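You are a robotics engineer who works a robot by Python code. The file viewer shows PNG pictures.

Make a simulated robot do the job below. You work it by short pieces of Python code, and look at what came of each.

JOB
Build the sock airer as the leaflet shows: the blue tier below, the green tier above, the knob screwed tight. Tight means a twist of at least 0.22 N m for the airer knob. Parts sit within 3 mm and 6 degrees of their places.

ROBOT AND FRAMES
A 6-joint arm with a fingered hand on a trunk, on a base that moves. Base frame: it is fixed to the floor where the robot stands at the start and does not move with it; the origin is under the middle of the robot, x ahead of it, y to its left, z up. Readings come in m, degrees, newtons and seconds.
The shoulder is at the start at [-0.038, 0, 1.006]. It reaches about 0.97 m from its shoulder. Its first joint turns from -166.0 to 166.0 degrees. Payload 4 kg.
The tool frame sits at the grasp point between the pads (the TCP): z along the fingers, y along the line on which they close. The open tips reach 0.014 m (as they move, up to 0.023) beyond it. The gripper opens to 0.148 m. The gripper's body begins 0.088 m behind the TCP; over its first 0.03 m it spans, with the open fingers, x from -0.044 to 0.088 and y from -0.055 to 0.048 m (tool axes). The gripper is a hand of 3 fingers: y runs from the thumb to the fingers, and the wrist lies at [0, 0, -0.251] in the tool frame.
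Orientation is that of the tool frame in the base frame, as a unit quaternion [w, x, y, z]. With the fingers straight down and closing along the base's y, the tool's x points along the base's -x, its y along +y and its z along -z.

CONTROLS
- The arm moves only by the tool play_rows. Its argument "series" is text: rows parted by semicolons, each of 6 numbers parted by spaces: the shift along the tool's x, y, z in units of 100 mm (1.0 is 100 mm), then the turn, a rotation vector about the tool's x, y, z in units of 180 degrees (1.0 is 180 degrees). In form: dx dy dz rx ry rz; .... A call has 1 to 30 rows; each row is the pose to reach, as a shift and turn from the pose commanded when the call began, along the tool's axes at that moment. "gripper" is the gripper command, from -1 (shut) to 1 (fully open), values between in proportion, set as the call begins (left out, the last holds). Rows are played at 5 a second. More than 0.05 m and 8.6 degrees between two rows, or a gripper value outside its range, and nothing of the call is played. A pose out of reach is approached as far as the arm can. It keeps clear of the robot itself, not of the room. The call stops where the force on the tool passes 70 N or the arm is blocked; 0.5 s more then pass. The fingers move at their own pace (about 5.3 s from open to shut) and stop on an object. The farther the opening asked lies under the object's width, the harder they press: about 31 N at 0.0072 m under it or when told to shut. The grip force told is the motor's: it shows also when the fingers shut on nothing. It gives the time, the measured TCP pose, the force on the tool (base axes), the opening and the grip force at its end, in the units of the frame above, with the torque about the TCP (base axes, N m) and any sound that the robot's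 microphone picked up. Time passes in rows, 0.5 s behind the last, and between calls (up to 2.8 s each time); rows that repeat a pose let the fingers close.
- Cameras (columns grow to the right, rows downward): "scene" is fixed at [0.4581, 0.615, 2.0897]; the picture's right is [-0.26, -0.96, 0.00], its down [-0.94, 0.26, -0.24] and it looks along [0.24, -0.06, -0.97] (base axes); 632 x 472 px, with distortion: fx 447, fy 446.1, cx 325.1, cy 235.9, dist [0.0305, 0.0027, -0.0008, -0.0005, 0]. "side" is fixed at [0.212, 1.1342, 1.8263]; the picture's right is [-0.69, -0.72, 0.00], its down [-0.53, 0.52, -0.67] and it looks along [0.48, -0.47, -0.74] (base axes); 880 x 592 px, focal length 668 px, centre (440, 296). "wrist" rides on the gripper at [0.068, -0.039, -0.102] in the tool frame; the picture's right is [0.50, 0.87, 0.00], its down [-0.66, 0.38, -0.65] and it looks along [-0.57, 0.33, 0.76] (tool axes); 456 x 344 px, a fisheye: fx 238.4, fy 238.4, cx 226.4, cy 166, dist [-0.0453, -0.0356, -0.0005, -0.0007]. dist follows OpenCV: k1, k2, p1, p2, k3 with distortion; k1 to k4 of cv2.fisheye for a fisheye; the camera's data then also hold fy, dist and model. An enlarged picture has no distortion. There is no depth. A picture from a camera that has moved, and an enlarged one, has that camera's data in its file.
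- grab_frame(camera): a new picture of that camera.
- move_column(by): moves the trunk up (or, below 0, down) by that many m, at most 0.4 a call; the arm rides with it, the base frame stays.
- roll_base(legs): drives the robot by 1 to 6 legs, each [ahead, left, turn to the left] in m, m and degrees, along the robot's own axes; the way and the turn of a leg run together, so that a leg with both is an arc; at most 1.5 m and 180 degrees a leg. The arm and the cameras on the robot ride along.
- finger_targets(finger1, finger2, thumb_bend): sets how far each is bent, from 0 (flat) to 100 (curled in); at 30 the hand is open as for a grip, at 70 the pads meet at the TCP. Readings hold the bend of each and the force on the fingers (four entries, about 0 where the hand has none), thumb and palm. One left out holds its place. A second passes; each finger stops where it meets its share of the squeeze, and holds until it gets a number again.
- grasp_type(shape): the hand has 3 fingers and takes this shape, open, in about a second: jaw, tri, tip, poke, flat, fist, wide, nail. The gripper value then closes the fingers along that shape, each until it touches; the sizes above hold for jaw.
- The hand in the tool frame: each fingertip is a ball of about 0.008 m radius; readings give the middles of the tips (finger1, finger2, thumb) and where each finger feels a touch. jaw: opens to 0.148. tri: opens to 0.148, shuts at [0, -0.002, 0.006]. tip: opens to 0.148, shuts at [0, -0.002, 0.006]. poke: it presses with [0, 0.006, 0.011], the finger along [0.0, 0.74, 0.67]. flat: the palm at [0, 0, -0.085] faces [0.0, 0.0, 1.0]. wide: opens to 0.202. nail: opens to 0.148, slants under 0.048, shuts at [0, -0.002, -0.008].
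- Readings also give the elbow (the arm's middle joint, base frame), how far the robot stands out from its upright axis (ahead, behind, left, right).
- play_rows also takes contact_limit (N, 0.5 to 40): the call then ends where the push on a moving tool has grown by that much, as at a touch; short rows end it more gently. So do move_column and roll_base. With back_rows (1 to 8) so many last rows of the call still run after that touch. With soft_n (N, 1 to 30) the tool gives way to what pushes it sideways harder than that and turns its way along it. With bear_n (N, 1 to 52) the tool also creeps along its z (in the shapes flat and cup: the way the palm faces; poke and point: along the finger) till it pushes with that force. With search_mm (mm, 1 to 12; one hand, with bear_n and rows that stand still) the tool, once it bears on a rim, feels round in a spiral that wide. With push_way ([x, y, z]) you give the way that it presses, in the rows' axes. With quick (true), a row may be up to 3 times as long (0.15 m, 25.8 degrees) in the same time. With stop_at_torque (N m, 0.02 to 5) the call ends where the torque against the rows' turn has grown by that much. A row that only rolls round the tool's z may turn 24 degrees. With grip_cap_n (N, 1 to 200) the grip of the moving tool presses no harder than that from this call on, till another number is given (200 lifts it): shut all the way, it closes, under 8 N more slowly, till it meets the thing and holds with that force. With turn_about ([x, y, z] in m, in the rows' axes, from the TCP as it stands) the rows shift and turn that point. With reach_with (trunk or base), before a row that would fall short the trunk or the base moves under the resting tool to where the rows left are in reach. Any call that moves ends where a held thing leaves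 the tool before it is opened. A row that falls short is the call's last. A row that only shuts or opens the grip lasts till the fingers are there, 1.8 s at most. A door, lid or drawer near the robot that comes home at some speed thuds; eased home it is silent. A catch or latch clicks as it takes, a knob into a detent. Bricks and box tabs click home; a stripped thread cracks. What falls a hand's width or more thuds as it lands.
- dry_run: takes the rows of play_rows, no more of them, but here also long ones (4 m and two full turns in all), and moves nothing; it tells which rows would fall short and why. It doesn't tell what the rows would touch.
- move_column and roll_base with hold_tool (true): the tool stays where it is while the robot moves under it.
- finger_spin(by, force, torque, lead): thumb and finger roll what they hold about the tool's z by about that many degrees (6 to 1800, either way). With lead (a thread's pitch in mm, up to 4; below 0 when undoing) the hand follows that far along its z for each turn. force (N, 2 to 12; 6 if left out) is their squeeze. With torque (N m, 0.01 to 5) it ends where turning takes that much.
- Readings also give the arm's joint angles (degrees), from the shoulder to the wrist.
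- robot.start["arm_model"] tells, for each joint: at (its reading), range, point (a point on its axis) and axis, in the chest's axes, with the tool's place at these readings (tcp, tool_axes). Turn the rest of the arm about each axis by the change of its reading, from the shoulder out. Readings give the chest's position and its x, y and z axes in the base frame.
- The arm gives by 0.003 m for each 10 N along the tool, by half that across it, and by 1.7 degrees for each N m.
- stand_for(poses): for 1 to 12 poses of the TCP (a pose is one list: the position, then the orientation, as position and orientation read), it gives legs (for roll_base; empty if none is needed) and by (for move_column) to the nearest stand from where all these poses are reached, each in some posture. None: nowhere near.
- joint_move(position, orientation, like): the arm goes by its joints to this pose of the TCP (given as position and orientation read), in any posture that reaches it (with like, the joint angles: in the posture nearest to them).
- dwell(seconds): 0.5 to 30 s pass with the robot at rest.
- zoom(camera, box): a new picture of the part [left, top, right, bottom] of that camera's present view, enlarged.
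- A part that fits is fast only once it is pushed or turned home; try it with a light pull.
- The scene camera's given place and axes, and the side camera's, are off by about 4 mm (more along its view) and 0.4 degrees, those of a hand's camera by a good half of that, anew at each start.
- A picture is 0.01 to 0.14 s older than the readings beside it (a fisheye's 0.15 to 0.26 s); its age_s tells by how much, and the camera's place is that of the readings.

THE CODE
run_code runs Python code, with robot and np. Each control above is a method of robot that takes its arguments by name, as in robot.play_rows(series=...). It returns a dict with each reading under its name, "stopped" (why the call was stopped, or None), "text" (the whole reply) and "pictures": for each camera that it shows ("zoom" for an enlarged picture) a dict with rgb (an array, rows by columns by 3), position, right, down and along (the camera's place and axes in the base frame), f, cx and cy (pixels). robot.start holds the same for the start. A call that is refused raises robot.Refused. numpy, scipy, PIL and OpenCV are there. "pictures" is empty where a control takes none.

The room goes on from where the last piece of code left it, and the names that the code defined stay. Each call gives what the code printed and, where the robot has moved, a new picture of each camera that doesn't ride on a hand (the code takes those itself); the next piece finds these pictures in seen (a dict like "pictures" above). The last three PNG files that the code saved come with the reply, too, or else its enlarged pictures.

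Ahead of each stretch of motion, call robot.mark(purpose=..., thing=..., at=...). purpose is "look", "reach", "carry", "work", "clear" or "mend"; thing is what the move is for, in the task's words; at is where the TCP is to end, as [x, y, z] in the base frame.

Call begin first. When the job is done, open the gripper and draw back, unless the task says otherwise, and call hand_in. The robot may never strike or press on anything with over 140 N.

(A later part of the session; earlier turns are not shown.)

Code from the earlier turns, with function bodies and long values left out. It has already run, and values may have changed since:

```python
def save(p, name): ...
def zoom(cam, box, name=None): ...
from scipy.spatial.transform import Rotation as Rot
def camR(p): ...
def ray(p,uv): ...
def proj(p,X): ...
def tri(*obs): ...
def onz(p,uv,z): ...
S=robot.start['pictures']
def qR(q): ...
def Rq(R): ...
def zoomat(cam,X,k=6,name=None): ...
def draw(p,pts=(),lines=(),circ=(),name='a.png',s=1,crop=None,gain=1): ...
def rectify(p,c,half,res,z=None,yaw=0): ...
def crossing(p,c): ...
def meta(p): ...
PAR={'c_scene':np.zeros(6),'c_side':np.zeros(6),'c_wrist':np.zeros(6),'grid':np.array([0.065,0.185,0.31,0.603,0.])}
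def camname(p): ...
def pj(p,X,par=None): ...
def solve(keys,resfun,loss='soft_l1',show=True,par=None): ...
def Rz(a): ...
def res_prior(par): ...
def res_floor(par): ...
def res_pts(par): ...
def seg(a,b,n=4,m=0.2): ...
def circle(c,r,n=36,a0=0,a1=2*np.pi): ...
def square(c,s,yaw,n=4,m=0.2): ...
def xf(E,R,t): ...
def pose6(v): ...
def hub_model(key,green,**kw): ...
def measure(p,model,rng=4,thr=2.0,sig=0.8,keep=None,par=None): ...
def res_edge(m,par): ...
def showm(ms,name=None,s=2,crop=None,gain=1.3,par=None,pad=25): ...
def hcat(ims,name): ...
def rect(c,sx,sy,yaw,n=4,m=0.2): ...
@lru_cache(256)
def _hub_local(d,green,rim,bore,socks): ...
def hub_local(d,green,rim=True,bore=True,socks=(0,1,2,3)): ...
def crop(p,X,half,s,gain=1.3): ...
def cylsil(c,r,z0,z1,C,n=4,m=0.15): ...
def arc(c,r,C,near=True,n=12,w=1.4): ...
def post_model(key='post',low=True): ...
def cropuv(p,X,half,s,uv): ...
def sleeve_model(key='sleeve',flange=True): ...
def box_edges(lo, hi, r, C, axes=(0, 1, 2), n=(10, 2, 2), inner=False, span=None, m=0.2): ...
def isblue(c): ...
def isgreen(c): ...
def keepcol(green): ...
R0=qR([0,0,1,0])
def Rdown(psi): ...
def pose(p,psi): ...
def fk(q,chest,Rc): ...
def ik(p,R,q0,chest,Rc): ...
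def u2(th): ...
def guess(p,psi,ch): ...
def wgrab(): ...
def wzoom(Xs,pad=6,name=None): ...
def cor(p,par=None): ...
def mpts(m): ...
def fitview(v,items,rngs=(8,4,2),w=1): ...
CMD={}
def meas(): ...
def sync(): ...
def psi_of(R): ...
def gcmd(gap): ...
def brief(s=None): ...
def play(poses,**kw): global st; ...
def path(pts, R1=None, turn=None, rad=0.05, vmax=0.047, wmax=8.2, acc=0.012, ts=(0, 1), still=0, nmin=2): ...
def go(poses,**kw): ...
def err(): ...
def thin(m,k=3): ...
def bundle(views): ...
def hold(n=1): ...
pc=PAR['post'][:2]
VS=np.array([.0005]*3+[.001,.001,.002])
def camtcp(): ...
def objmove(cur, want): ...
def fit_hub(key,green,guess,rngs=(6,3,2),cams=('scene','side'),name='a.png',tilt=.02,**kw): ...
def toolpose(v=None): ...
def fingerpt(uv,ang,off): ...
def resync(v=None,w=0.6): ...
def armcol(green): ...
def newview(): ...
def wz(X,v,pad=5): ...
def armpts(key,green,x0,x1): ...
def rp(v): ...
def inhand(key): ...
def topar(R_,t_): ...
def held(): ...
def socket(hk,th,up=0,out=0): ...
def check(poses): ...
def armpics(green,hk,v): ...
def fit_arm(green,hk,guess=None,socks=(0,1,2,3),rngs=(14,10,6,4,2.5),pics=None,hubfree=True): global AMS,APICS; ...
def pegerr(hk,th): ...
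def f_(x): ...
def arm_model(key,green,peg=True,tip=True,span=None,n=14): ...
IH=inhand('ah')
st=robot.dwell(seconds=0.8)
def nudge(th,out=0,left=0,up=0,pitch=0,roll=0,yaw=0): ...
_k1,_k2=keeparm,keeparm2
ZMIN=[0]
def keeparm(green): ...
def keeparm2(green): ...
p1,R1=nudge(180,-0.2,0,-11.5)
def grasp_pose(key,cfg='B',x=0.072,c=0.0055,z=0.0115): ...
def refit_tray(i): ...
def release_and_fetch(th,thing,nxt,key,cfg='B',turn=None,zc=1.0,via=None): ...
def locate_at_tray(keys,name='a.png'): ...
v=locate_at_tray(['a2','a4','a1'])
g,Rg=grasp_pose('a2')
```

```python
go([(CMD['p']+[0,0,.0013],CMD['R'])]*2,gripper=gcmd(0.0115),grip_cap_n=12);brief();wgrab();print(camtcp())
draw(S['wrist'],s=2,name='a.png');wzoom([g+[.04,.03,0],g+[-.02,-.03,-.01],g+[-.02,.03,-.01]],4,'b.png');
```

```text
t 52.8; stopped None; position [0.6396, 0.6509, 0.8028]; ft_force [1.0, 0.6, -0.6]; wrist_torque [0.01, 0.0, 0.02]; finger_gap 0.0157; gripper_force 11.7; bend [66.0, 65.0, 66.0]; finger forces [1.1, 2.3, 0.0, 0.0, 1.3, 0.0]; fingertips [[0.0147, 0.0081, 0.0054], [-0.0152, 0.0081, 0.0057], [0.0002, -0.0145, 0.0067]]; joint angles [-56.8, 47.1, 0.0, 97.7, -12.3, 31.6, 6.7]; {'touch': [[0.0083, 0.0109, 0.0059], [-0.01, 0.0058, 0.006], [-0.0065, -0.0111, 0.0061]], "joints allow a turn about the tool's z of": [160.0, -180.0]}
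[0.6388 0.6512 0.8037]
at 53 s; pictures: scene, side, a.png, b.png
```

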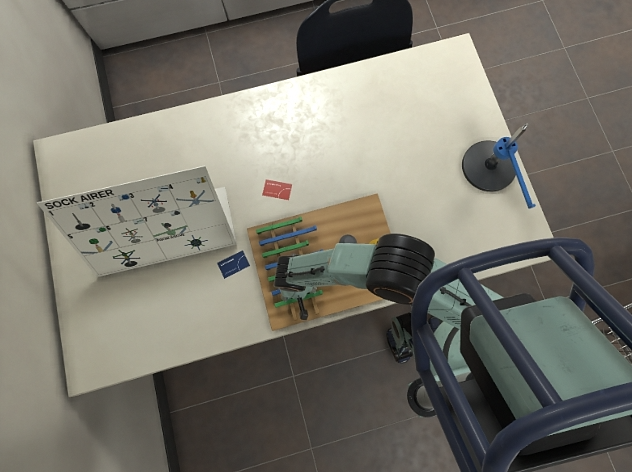

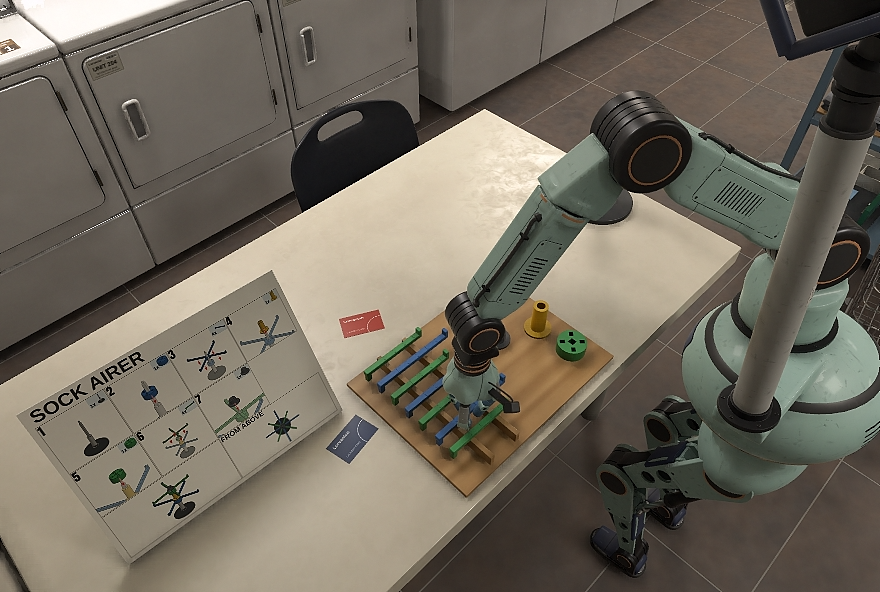

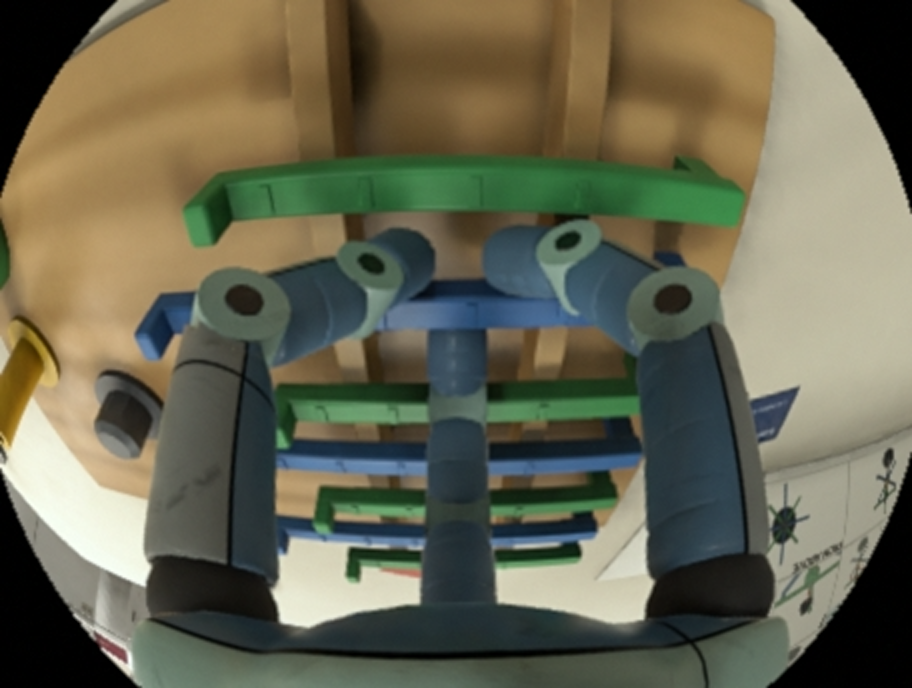

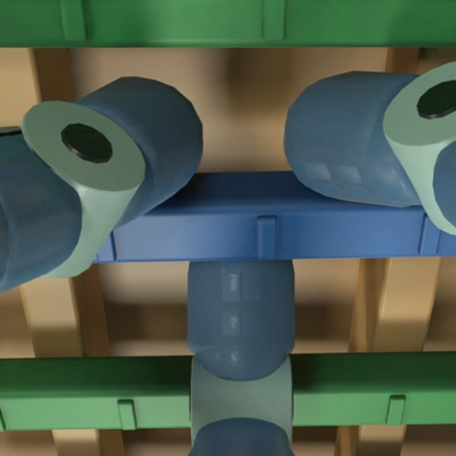

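```python
st=robot.dwell(seconds=0.8);brief();wgrab()
draw(S['wrist'],s=2,name='a.png');
```

```text
t 53.6; stopped None; position [0.6397, 0.6509, 0.8026]; ft_force [-1.1, 0.6, -0.5]; wrist_torque [0.0, 0.0, 0.0]; finger_gap 0.0163; gripper_force 12.2; bend [71.0, 65.0, 67.0]; finger forces [6.8, 11.9, 0.1, 0.0, 6.6, 0.1]; fingertips [[0.0082, 0.0016, 0.0016], [-0.0139, 0.0103, 0.0049], [-0.0005, -0.0101, 0.0041]]; joint angles [-56.8, 47.1, 0.0, 97.7, -12.3, 31.6, 6.7]; {'mean force': [-0.19, -0.27, 0.23], 'touch': [[0.0028, 0.0036, 0.0022], [-0.0093, 0.0067, 0.0049], [-0.0049, -0.006, 0.0042]]}
at 54 s; pictures: scene, side, a.png
```

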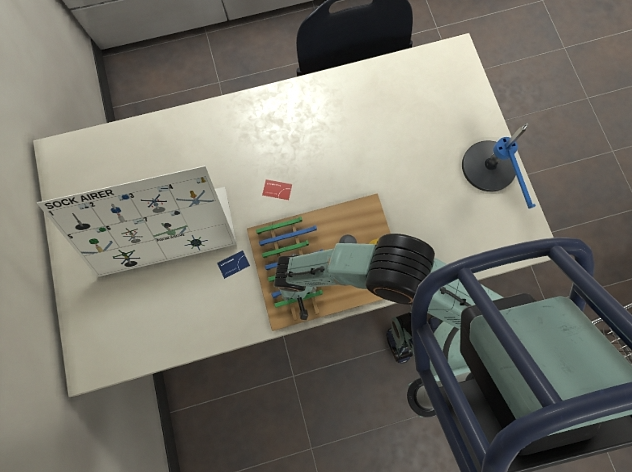

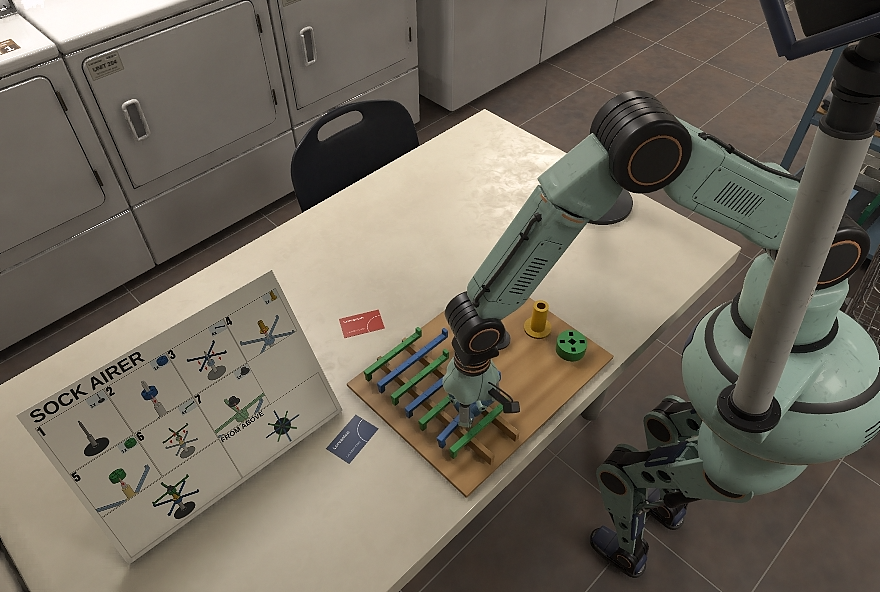

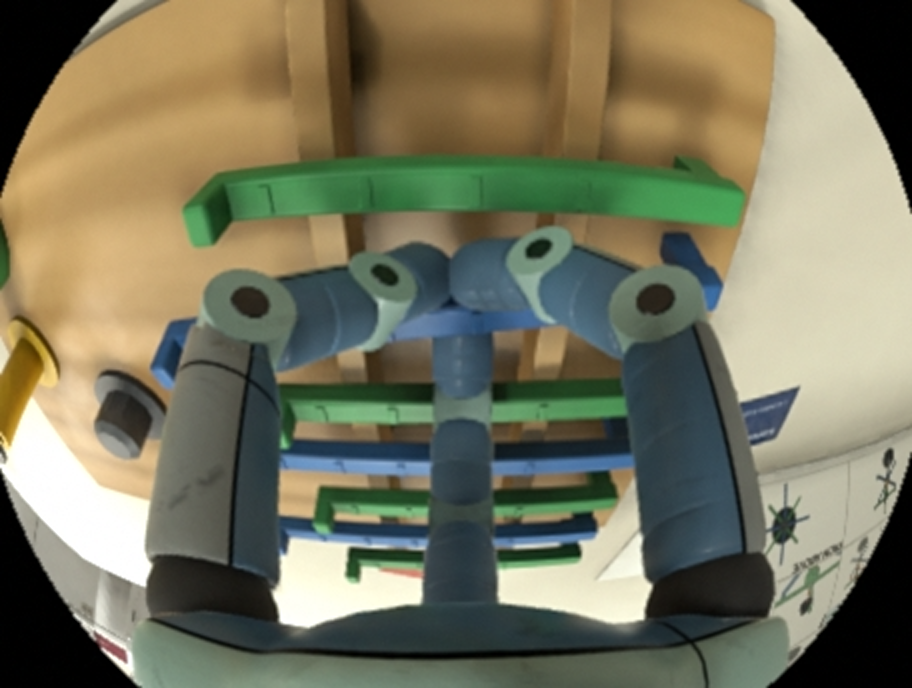

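```python
def fit_grip(key,others,dyaw=(0,),cfg='B'):
    gr=int(key[1])%2;L=.135 if gr else .17
    v=locate_at_tray(others,'c.png');a=PAR[key];Ra,ta=pose6(a);gp=ta+Ra@[.072,0,.005]
    PAR['ah']=np.r_[a,0,0]
    pics=[zoomat('side',gp,6),zoomat('scene',gp,6),wz(armpts('ah',gr,-.007,.01),v,14),wz(armpts('ah',gr,L-.02,L),v,16)]
    best=None
    for dy in dyaw:
        for ro in (0,-8):
            Rn=Ra@Rot.from_euler('ZYX',[dy,0,ro*(1 if cfg=='B' else -1)],degrees=True).as_matrix();g0=topar(Rn,gp-Rn@[.072,0,.005]+[0,0,.001]);PAR['ah']=g0.copy()
            for rng in (20,12,6,3):
                ms=[measure(q,arm_model('ah',gr),rng if q.get('_v') else min(rng,7),keep=keeparm(gr)) for q in pics]
                for m in ms[2:]: m['sd']=1.5
                r=solve(['ah'],lambda par:[res_edge(m,par) for m in ms]+[(par['ah']-g0)/[.004,.002,.003,.05,.05,.1]],show=False,loss='cauchy')
            sc=(np.abs(r.fun)<1.2).sum()
            if best is None or sc>best[0]: best=(sc,PAR['ah'].copy(),ms)
    PAR['ah']=best[1];ms=best[2];print(best[0],PAR['ah'],rp(PAR['ah']))
    hcat([showm([m],None,650,True) for m in ms[:2]],'a.png');hcat([showm([m],None,1) for m in ms[2:]],'b.png');return v
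v=fit_grip('a2',['a1','a6'],(5,8,11))
```

```text
v18 [-0.0001 -0.0001  0.0006 -0.0001  0.0013  0.    ] +- [0.0591 0.1817 0.1335 0.9107 0.6024 0.6446]
rms 0.3763988540997182 76
cmd [0.6392 0.65   0.8058] fit [0.6387 0.6511 0.804 ] cam [0.6389 0.6512 0.8035] rot [ 0.0619 -0.0607 -0.0018]
54 [ 0.6355  0.723   0.7947 -1.4563 -0.0146  0.1179] yaw -83.43 pitch(tip up) 0.06 roll -6.81
at 54 s; pictures: c.png, a.png, b.png
```

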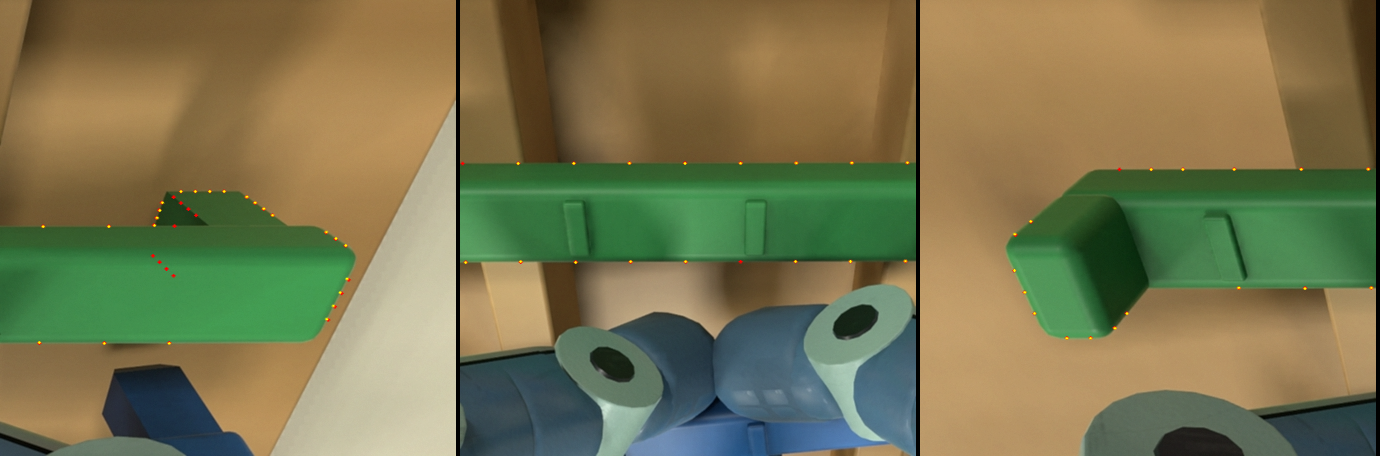

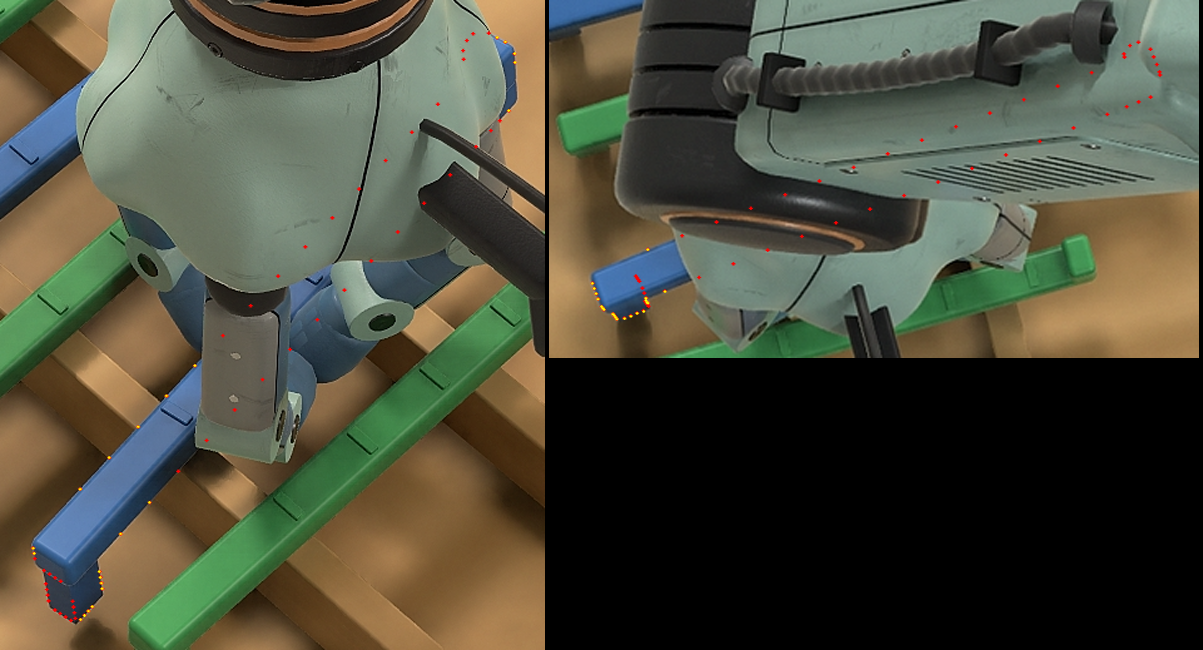

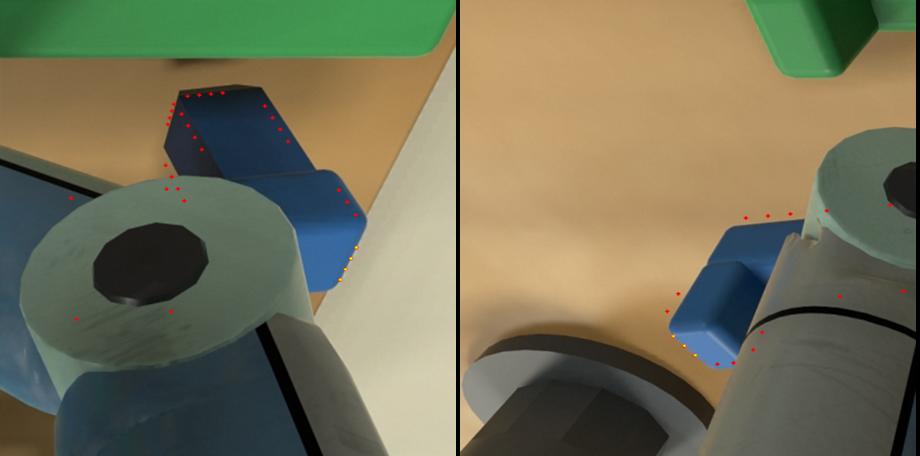

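```python
def hand_spheres(r=0.022):
    Sx=[]
    for a in(30,150,270):
        e=u2(a);rk=0.052+(r-.022)*.55
        ch=[e*r+[0,0,.006],e*(r+.016)+[0,0,-.011],e*rk+[0,0,-.041],e*.038+[0,0,-.09]]
        for p,q in zip(ch,ch[1:]): Sx+=[np.r_[p+(q-p)*t,.0105] for t in np.linspace(0,1,5)]
        Sx+=[np.r_[e*.036+[0,0,z],.02] for z in(-.1,-.115)]
    for a in range(0,360,30): Sx+=[np.r_[u2(a)*.03+[0,0,z],.018] for z in(-.103,-.125)]
    Sx+=[np.r_[0,0,z,.04] for z in(-.15,-.18)]+[np.r_[0,0,-.24,.065]]
    Sx+=[np.r_[u2(330)*d+[0,0,-.112],rr] for d,rr in((.06,.012),(.085,.02))]
    return np.array(Sx)
def arm_spheres(green):
    L=.135 if green else .17
    return np.array([[x,0,.005,.008] for x in np.arange(0,L,.008)]+[[0,0,z,.006] for z in(-.007,-.015)]+[[L-.004,0,.017,.007]])
OBS={'post':([*pc,0.77],[*pc,1.033],.0085),'hubb':([*pc,0.87],[*pc,0.878],.03),'sleeve':([.6946,.392,.77],[.6946,.392,.83],.016),'leaf':([.81,.81,.77],[.962,.805,1.035],.01)}
def add_arm_obs(n,hk,th,green):
    s=socket(hk,th);L=.135 if green else .17;e=u2(np.degrees(s[3]));OBS[n]=(s[:3]+[0,0,.005],s[:3]+e*(L-.004)+[0,0,.005],.008);OBS[n+'t']=(s[:3]+e*(L-.004),s[:3]+e*(L-.004)+[0,0,.017],.007)
add_arm_obs('b180','hb',180,0)
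def clearance(poses,heldS=None,r=.022,skip=()):
    H=hand_spheres(r)
    if heldS is not None: H=np.vstack([H,np.c_[heldS[:,:3]@IH[0].T+IH[1],heldS[:,3]]])
    ps=[(CMD['p'],CMD['R'])]+list(poses);out={}
    for k in range(1,len(ps)):
        for t in(.25,.5,.75,1):
            X=(H[:,:3]@ps[k-1][1].T+ps[k-1][0])*(1-t)+(H[:,:3]@ps[k][1].T+ps[k][0])*t
            for n,(a,b,rr) in OBS.items():
                if n in skip: continue
                a=np.array(a);d=np.array(b)-a;s=np.clip((X-a)@d/(d@d),0,1);c=(np.linalg.norm(X-a-s[:,None]*d,axis=1)-rr-H[:,3]).min()
                if n not in out or c<out[n][0]: out[n]=(c,k)
    print('clearance',{n:(round(c*1000),k) for n,(c,k) in out.items() if c<.06},'of',len(poses));return min(c for c,k in out.values())
resync(v,.8);IH=inhand('ah')
p1,R1=objmove(held(),socket('hb',-90,.031,.003));pf,_=objmove(held(),socket('hb',-90))
robot.mark(purpose='carry',thing='blue arm',at=[float(x) for x in pf])
p0=CMD['p']
rows=path([p0+[0,0,.12],[.72,.15,1.0],[.765,-.14,1.0],p1+[0,-.008,.03],p1],R1,rad=.08,ts=(.2,.85),still=2)
assert check(rows) and clearance(rows,arm_spheres(0))>.003
go(rows);st=robot.dwell(seconds=0.6);brief()
ZMIN[0]=0.9055;fit_arm(0,'hb',socks=(0,1),rngs=(24,14,10,6,4,2.5));pegerr('hb',-90);print(CMD['p'],toolpose(APICS[2]['_v'])[0])
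```

```text
rows 27 min [ -58.    1.    0.   86.  -12.   32. -104.] max [ 42.  46.   0. 134.  13.  50.   7.] err 0.0
clearance {'post': (5, 25), 'hubb': (13, 25), 'b180': (18, 25)} of 27
t 59.7; stopped None; position [0.8536, -0.1233, 0.9438]; ft_force [-0.3, 0.0, 0.0]; wrist_torque [-0.02, 0.0, -0.02]; finger_gap 0.0155; gripper_force 11.5; bend [72.0, 65.0, 67.0]; finger forces [6.8, 11.9, 0.1, 0.1, 8.1, 0.1]; fingertips [[0.0067, 0.0018, 0.0008], [-0.015, 0.0092, 0.0057], [-0.0002, -0.0088, 0.0029]]; joint angles [36.0, 35.9, 0.0, 86.3, 11.5, 46.8, -97.0]; {'mean force': [0.02, 0.09, -0.42], 'touch': [[0.0031, 0.0036, 0.002], [-0.0105, 0.006, 0.0051], [-0.0023, -0.0059, 0.0036]]}
ah [ 0.8631 -0.052   0.938  -1.6135  0.04    0.0739] +- [0.1099 0.1398 0.1577 1.5897 1.7629 7.1042]
v19 [ 0.0008  0.0003 -0.0003  0.003   0.0045 -0.001 ] +- [0.4167 0.4042 0.3824 1.6487 3.7047 1.4545]
hb [ 0.8577 -0.0291  0.9063  0.0041  0.0025 -0.0257] +- [0.069  0.0977 0.1008 2.7203 2.0371 2.5469]
rms 0.9916771351102537 275
yaw -92.53 pitch(tip up) -2.11 roll -4.33 [32, 25, 22, 12]
peg end vs socket (out, left, up) mm [ 2.6934  3.9473 13.7203] rot deg [-4.2768  2.2094 -2.6833] seat gap 31.656819397868908
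[ 0.8516 -0.1233  0.9455] [ 0.8534 -0.1237  0.9442]
at 60 s; pictures: scene, side, a.png, b.png
```

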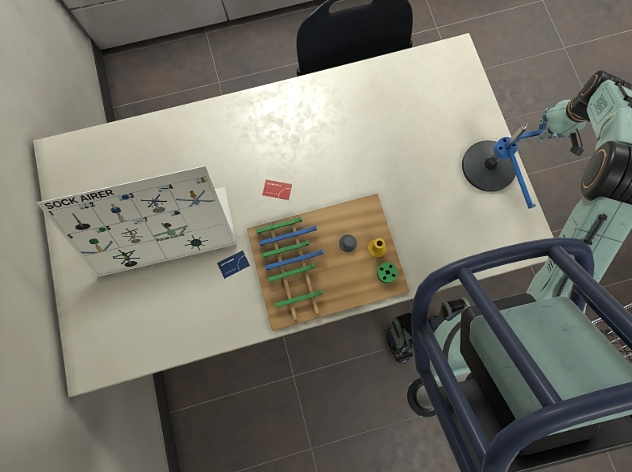

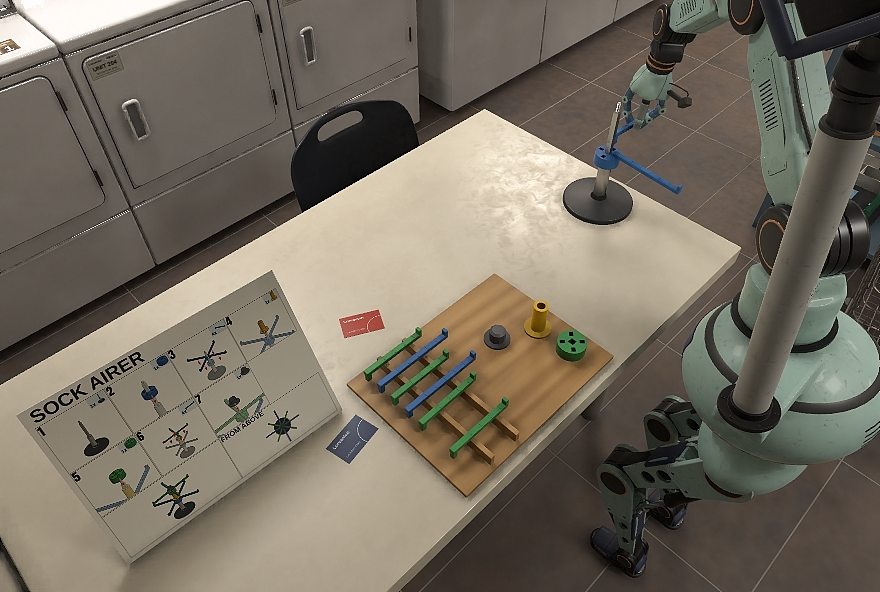

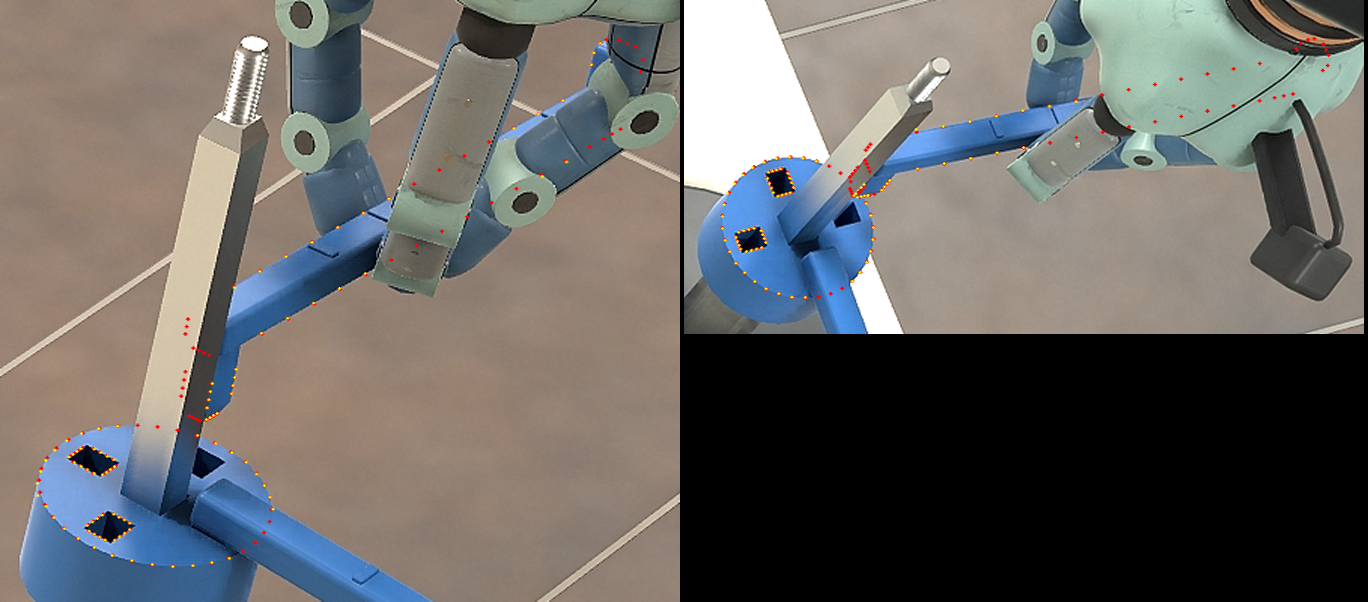

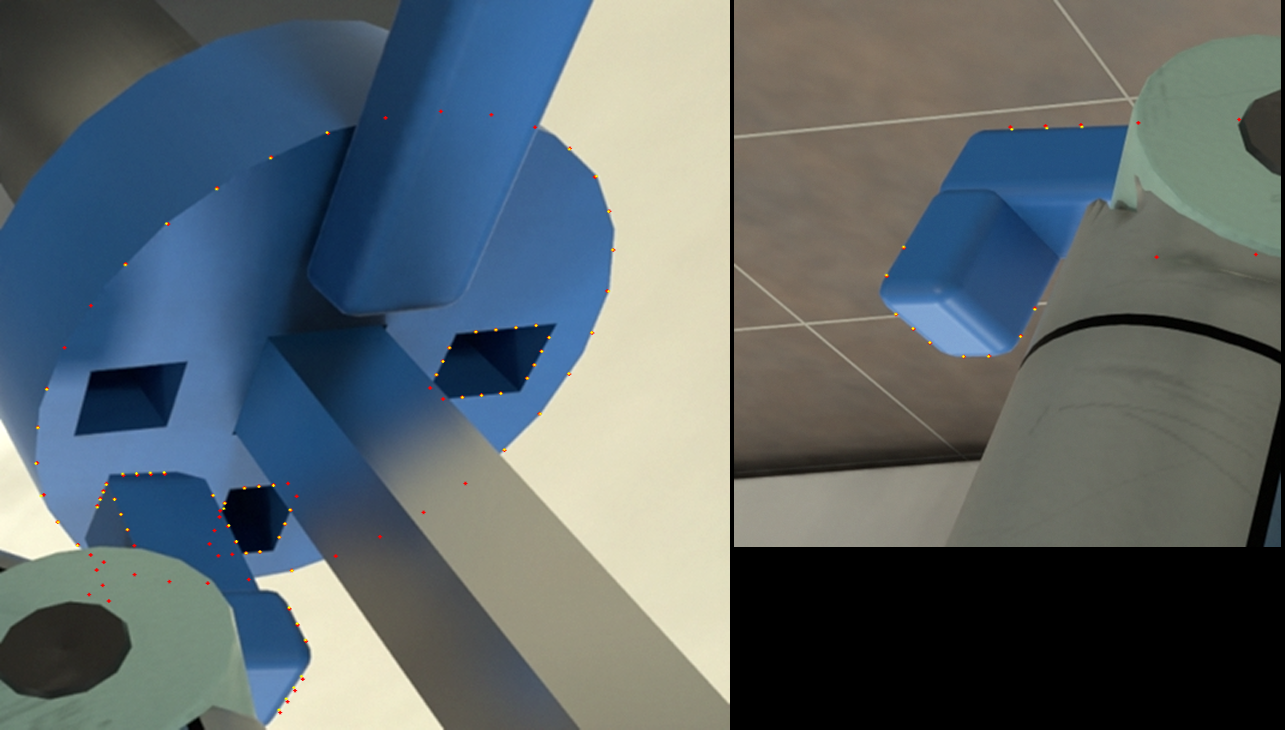

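```python
def socket(hk,th,up=0,out=0,left=0,pitch=0):
    h=PAR[hk];Rh,t=pose6(h);k=round((np.radians(th)-h[3])/(np.pi/2));Rs=Rh@Rz(k*np.pi/2)
    Rp=Rot.from_rotvec([0,-np.radians(pitch),0]).as_matrix();e=np.array([0,0,-.018])
    return topar(Rs@Rp,t+Rs@(np.array([0.0195+out,left,up])+e-Rp@e))
def fit_arm(green,hk,guess=None,socks=(0,1,2,3),rngs=(14,10,6,4,2.5),pics=None,hubfree=True):
    global AMS,APICS
    PAR['ah']=held() if guess is None else np.array(guess,float);g0=PAR['ah'].copy()
    if pics is None:
        v=newview();wgrab();pics=armpics(green,hk,v)
    else: v=pics[2]['_v']
    APICS=pics
    hm=hub_model(hk,green,bore=False,socks=socks);h0=PAR[hk].copy();hs=np.array([.001,.001,.0003,.03,.02,.02])
    for rng in (5,2.5):
        mh=[measure(q,hm,rng,keep=keepcol(green)) for q in pics[:2]];solve([hk],lambda par:[res_edge(m,par) for m in mh]+[(par[hk]-h0)/hs],show=False,loss='cauchy')
    for rng in (14,7,3):
        m=measure(pics[2],hm,rng,keep=keepcol(green));m['sd']=1.;solve([v],lambda par:[res_edge(m,par),par[v]/VS/1.5],show=False,loss='soft_l1')
    for rng in rngs:
        ms=[measure(q,arm_model('ah',green),rng*(1.3 if q.get('_v') else .7),keep=keeparm(green) if rng>7 else keeparm2(green),thr=1.5) for q in pics]
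        mh=[measure(q,hm,2.5,keep=keepcol(green)) for q in pics[:3]]
        for m in ms[2:]+mh[2:]: m['sd']=1.
        last=rng==rngs[-1]
        r=solve(['ah',v]+([hk] if rng<5 else []),lambda par:[res_edge(m,par) for m in ms+mh]+[par[v]/VS/1.5,(par['ah']-g0)/[.004,.004,.004,.05,.05,.05],(par[hk]-h0)/hs],show=last,loss='cauchy')
    print(rp(PAR['ah']),[len(m['idx']) for m in ms],'tool-cmd',(toolpose(v)[0]-CMD['p'])*1000)
    tp,tR=toolpose(v);Ra,ta=pose6(PAR['ah']);print('in hand',tR.T@(ta-tp)*1000,Rot.from_matrix(R0@tR.T@Ra).as_euler('ZYX',degrees=True))
    hcat([showm([m,h],None,680,True,gain=1.6) for m,h in zip(ms[:2],mh)],'a.png');hcat([showm([ms[2],mh[2]],None,1.6),showm([ms[3]],None,1.2)],'b.png')
fit_arm(0,'hb',PAR['ah'],socks=(0,1,3),rngs=(6,4,2.5),pics=APICS);pegerr('hb',-90)
IH=inhand('ah')
p1,R1=objmove(held(),socket('hb',-90,.0235,.0003))
go(path([p1+[0,0,.004],p1],R1,rad=.004,vmax=.004,acc=.003,ts=(0,1),nmin=4,still=2));st=robot.dwell(seconds=.5);brief()
fit_arm(0,'hb',socks=(0,1));pegerr('hb',-90)
```

```text
ah [ 0.863  -0.052   0.938  -1.6134  0.0398  0.0731] +- [0.1059 0.1257 0.1499 1.5991 1.7776 7.1287]
v19 [ 0.0006  0.0003 -0.0004  0.0028  0.0026 -0.0007] +- [0.408  0.3513 0.3797 1.5054 3.6382 1.3647]
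hb [ 0.8577 -0.0291  0.9063  0.0056  0.0029 -0.0263] +- [0.06   0.086  0.0879 2.1186 1.7587 2.4623]
rms 0.7130782996886863 312
yaw -92.52 pitch(tip up) -2.10 roll -4.28 [31, 24, 22, 12] tool-cmd [ 1.8422 -0.3535 -1.2596]
in hand [35.1659 63.0754  7.4159] [-56.5562   1.6832 -10.8832]
peg end vs socket (out, left, up) mm [ 2.6288  4.2565 13.6756] rot deg [-5.733  2.005 -2.793] seat gap 31.712985633308488
t 61.5; stopped None; position [0.8517, -0.1218, 0.9386]; ft_force [0.1, -0.7, 0.3]; wrist_torque [0.02, -0.01, -0.02]; finger_gap 0.0153; gripper_force 12.0; bend [72.0, 65.0, 67.0]; finger forces [6.8, 12.7, 0.1, 0.1, 8.7, 0.0]; fingertips [[0.0067, 0.0018, 0.0008], [-0.015, 0.0092, 0.0057], [-0.0002, -0.0088, 0.0029]]; joint angles [36.8, 33.4, 0.0, 93.7, 18.1, 37.0, -106.4]; {'mean force': [-0.16, -0.17, -0.39], 'touch': [[0.002, 0.0034, 0.0021], [-0.011, 0.006, 0.0049], [-0.0034, -0.006, 0.0034]]}
ah [ 0.8607 -0.0501  0.9302 -1.6006  0.0077 -0.0327] +- [0.0956 0.1231 0.1597 2.7596 3.1454 5.3746]
v20 [ 0.0005 -0.0008  0.0009 -0.0001  0.0002 -0.0004] +- [0.2356 0.3605 0.3325 1.3453 1.4448 1.431 ]
hb [ 0.8577 -0.0291  0.9064  0.0057  0.0026 -0.0268] +- [0.0653 0.0919 0.0931 2.7115 2.0449 2.3177]
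rms 0.7685524857125455 268
yaw -91.70 pitch(tip up) -0.50 roll 1.86 [29, 24, 21, 13] tool-cmd [ 2.8184 -0.6849 -1.1974]
in hand [32.5565 63.8818  7.4495] [-58.562    1.5925 -10.8494]
peg end vs socket (out, left, up) mm [1.3926 3.6427 5.8247] rot deg [ 0.3346  0.2973 -2.0348] seat gap 23.906826778855805
at 62 s; pictures: scene, side, a.png, b.png
```

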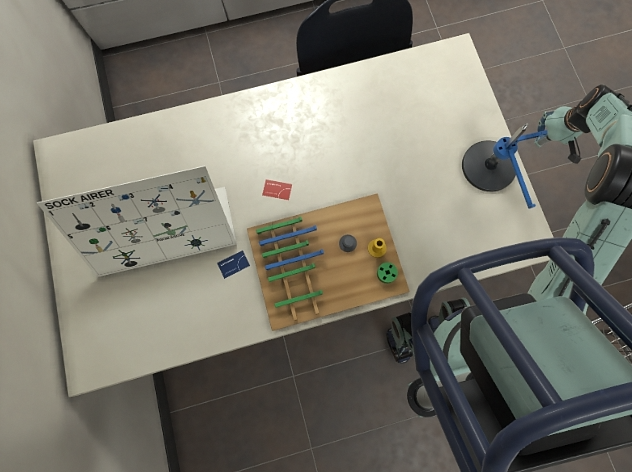

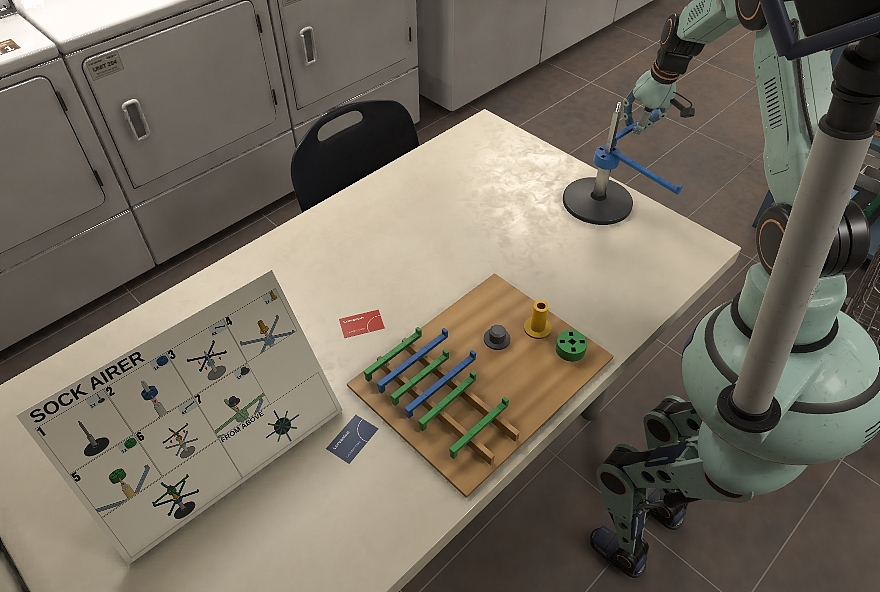

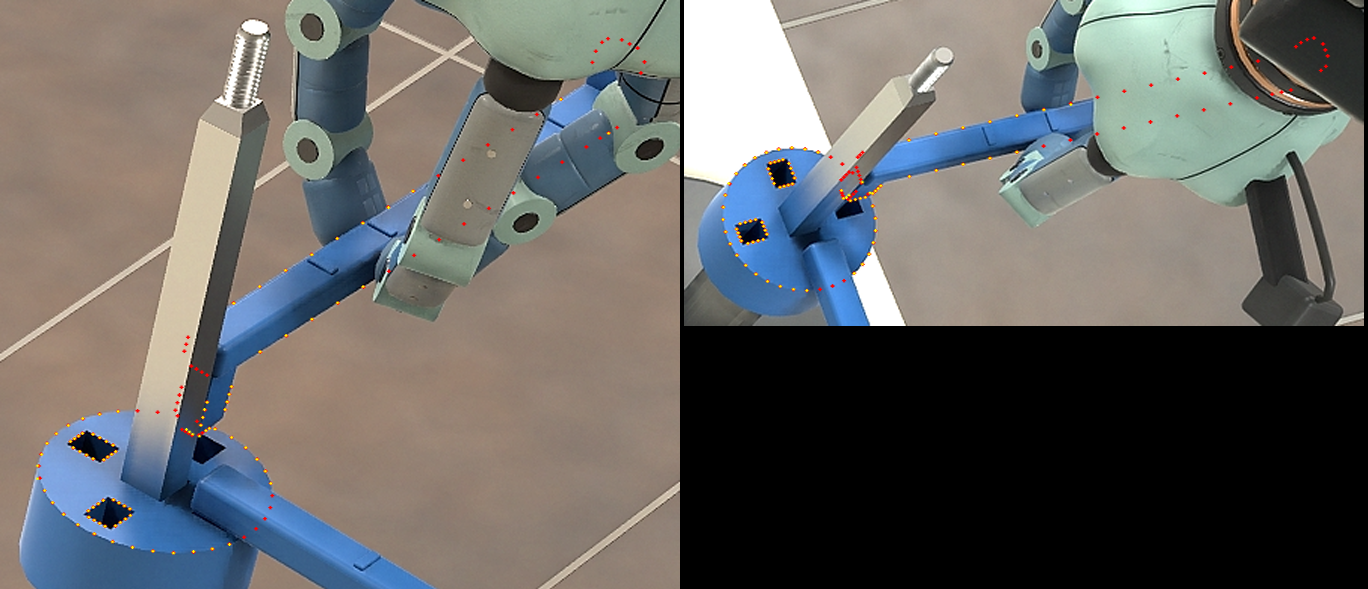

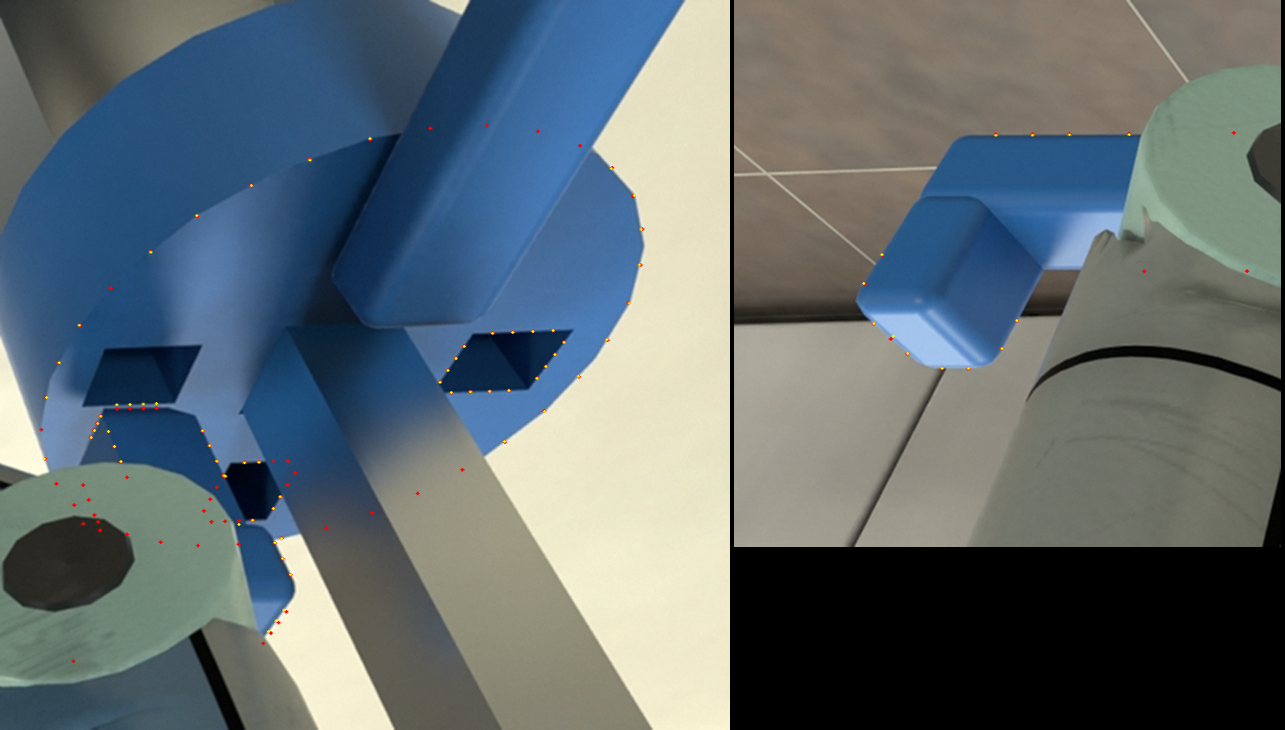

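```python
IH=inhand('ah')
rows=[objmove(held(),socket('hb',-90,u,.0004,l)) for u,l in ((.0235,.0015),(.0225,.0002),(.021,.0002),(.0195,.0002),(.018,.0002),(.0165,.0002))]
go(rows+rows[-1:],contact_limit=3);brief()
fit_arm(0,'hb',socks=(0,1));pegerr('hb',-90)
```

```text
t 63.1; stopped None; position [0.8511, -0.1226, 0.931]; ft_force [-1.0, 0.1, 0.4]; wrist_torque [0.01, 0.0, -0.01]; finger_gap 0.0151; gripper_force 11.8; bend [72.0, 65.0, 67.0]; finger forces [6.9, 12.6, 0.0, 0.1, 8.5, 0.0]; fingertips [[0.0067, 0.0018, 0.0008], [-0.015, 0.0092, 0.0057], [0.0002, -0.0095, 0.0038]]; joint angles [36.7, 34.0, 0.0, 93.5, 17.5, 36.9, -107.8]; {'touch': [[0.0016, 0.0031, 0.0023], [-0.0099, 0.0063, 0.0058], [-0.0028, -0.0061, 0.004]], "joints allow a turn about the tool's z of": [280.0, -60.0]}
ah [ 0.8576 -0.0497  0.9238 -1.5725  0.0001 -0.0354] +- [0.1042 0.1502 0.2031 3.4412 3.8867 8.3791]
v21 [ 0.0004  0.0003  0.0004  0.0009 -0.     -0.0015] +- [0.2741 0.3973 0.3769 1.8581 1.4341 1.783 ]
hb [ 0.8577 -0.0293  0.9063  0.0051  0.0068 -0.0273] +- [0.0674 0.0948 0.0962 2.9206 2.1055 2.3925]
rms 0.6869496099071947 251
yaw -90.10 pitch(tip up) -0.01 roll 2.03 [23, 28, 12, 13] tool-cmd [ 2.2373 -1.2792  0.2736]
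in hand [32.2686 64.1446  8.1235] [-58.7821   1.3052 -10.1722]
peg end vs socket (out, left, up) mm [ 0.8999  0.4465 -0.3065] rot deg [ 0.464  -0.3798 -0.3828] seat gap 17.688560233772076
at 63 s; pictures: scene, side, a.png, b.png
```

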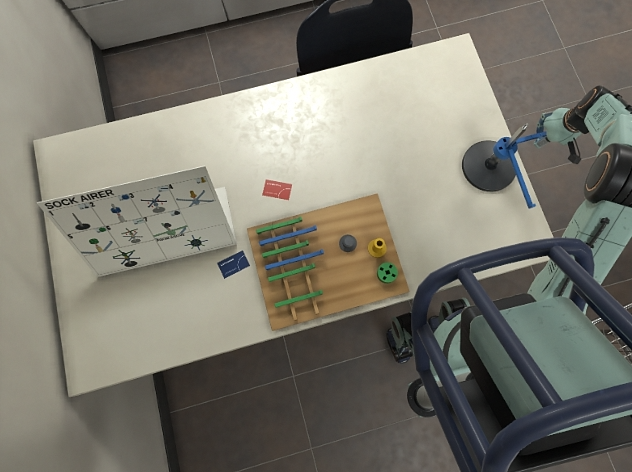

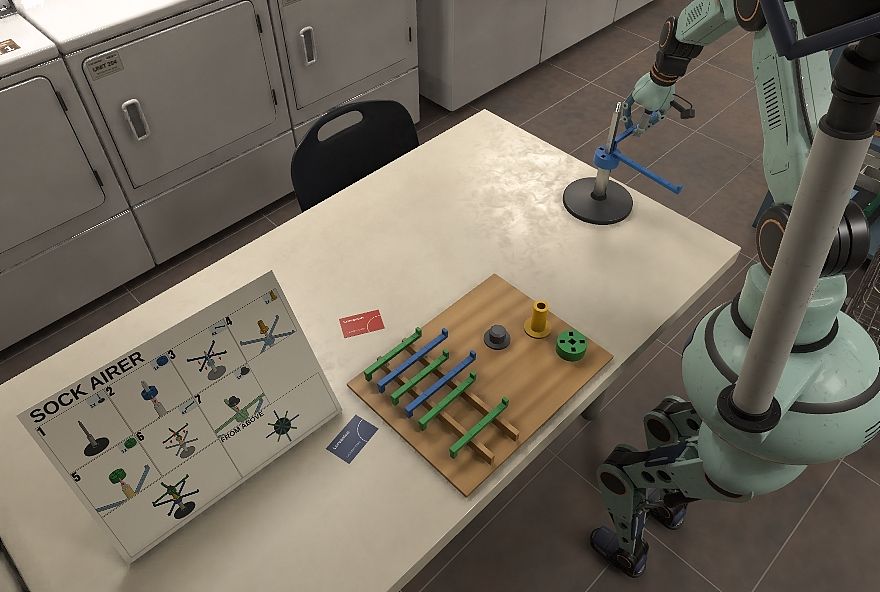

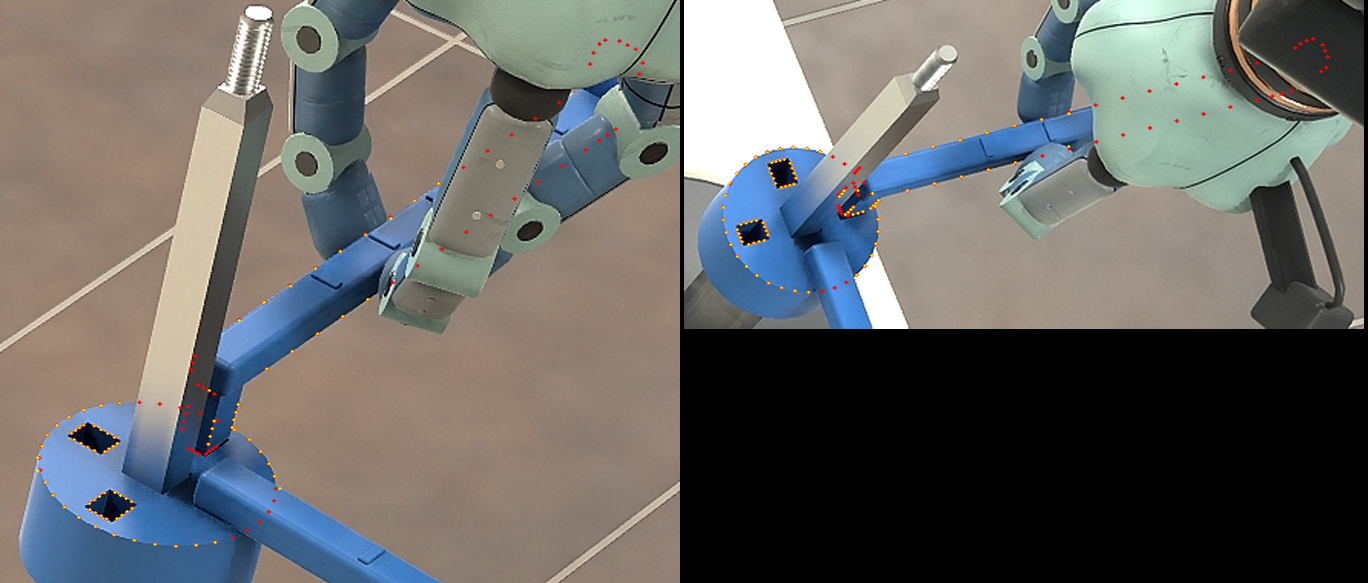

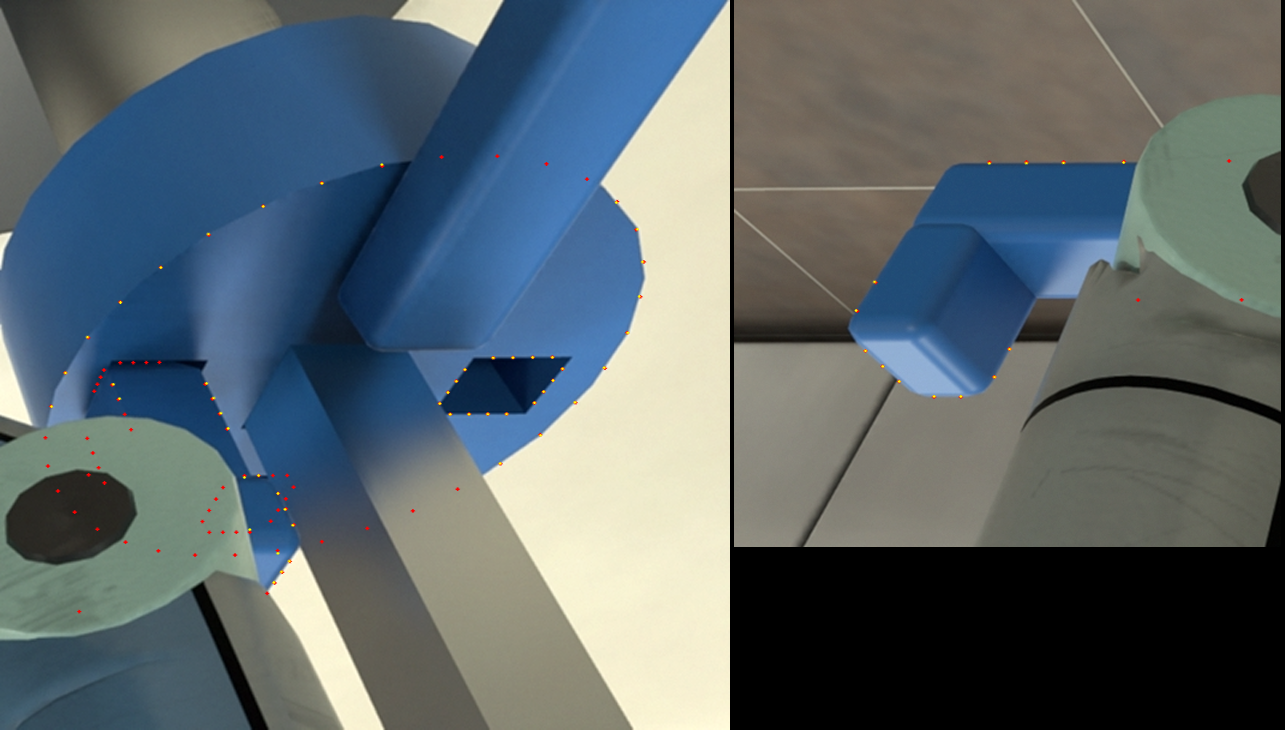

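```python
def slide_home(green,hk,th,socks,out=.0002,u0=None,u1=-.0012):
    global IH
    IH=inhand('ah');u0=PAR['ah'][2]-socket(hk,th)[2]
    us=np.r_[u0-.001,np.linspace(u0-.003,u1,max(2,int(np.ceil((u0-.003-u1)/.003))+1))]
    rows=[objmove(held(),socket(hk,th,u,out)) for u in us]
    go(rows+rows[-1:],contact_limit=3);brief()
    fit_arm(green,hk,socket(hk,th,max(u1,0)+.0005),socks=socks,rngs=(20,14,10,6,4,2.5));pegerr(hk,th)
slide_home(0,'hb',-90,(0,1))
```

```text
t 65.3; stopped None; position [0.8529, -0.1207, 0.9122]; ft_force [0.6, 0.1, 0.4]; wrist_torque [0.03, -0.03, 0.01]; finger_gap 0.0151; gripper_force 12.0; bend [72.0, 65.0, 67.0]; finger forces [7.4, 12.5, 0.0, 0.1, 8.2, 0.1]; fingertips [[0.0067, 0.0018, 0.0008], [-0.0147, 0.0079, 0.006], [0.0002, -0.0095, 0.0038]]; joint angles [36.5, 36.3, 0.0, 93.0, 18.6, 35.9, -109.2]; {'touch': [[0.0022, 0.0025, 0.0025], [-0.0107, 0.0058, 0.0046], [-0.0035, -0.0058, 0.0041]], "joints allow a turn about the tool's z of": [280.0, -60.0]}
ah [ 0.8581 -0.0491  0.9055 -1.5586  0.0288 -0.0242] +- [ 0.2017  0.1659  0.172   3.7151  4.092  23.4467]
v22 [-0.0002 -0.0003 -0.0002 -0.0002  0.0007 -0.0001] +- [0.3184 0.4913 0.4036 1.4041 1.8956 2.0386]
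hb [ 0.8577 -0.0291  0.9063  0.0114  0.0248 -0.0252] +- [0.0668 0.0943 0.0961 2.8574 2.2033 2.3604]
rms 0.7547782225751297 218
yaw -89.28 pitch(tip up) -1.64 roll 1.40 [15, 15, 6, 9] tool-cmd [ 3.0653 -1.011  -0.4694]
in hand [32.0688 63.7767  6.8874] [-58.8372   2.516  -10.4562]
peg end vs socket (out, left, up) mm [  0.4048   0.1172 -18.343 ] rot deg [-0.0591  0.2306  0.0391] seat gap -0.3511423468984809
at 65 s; pictures: scene, side, a.png, b.png
```

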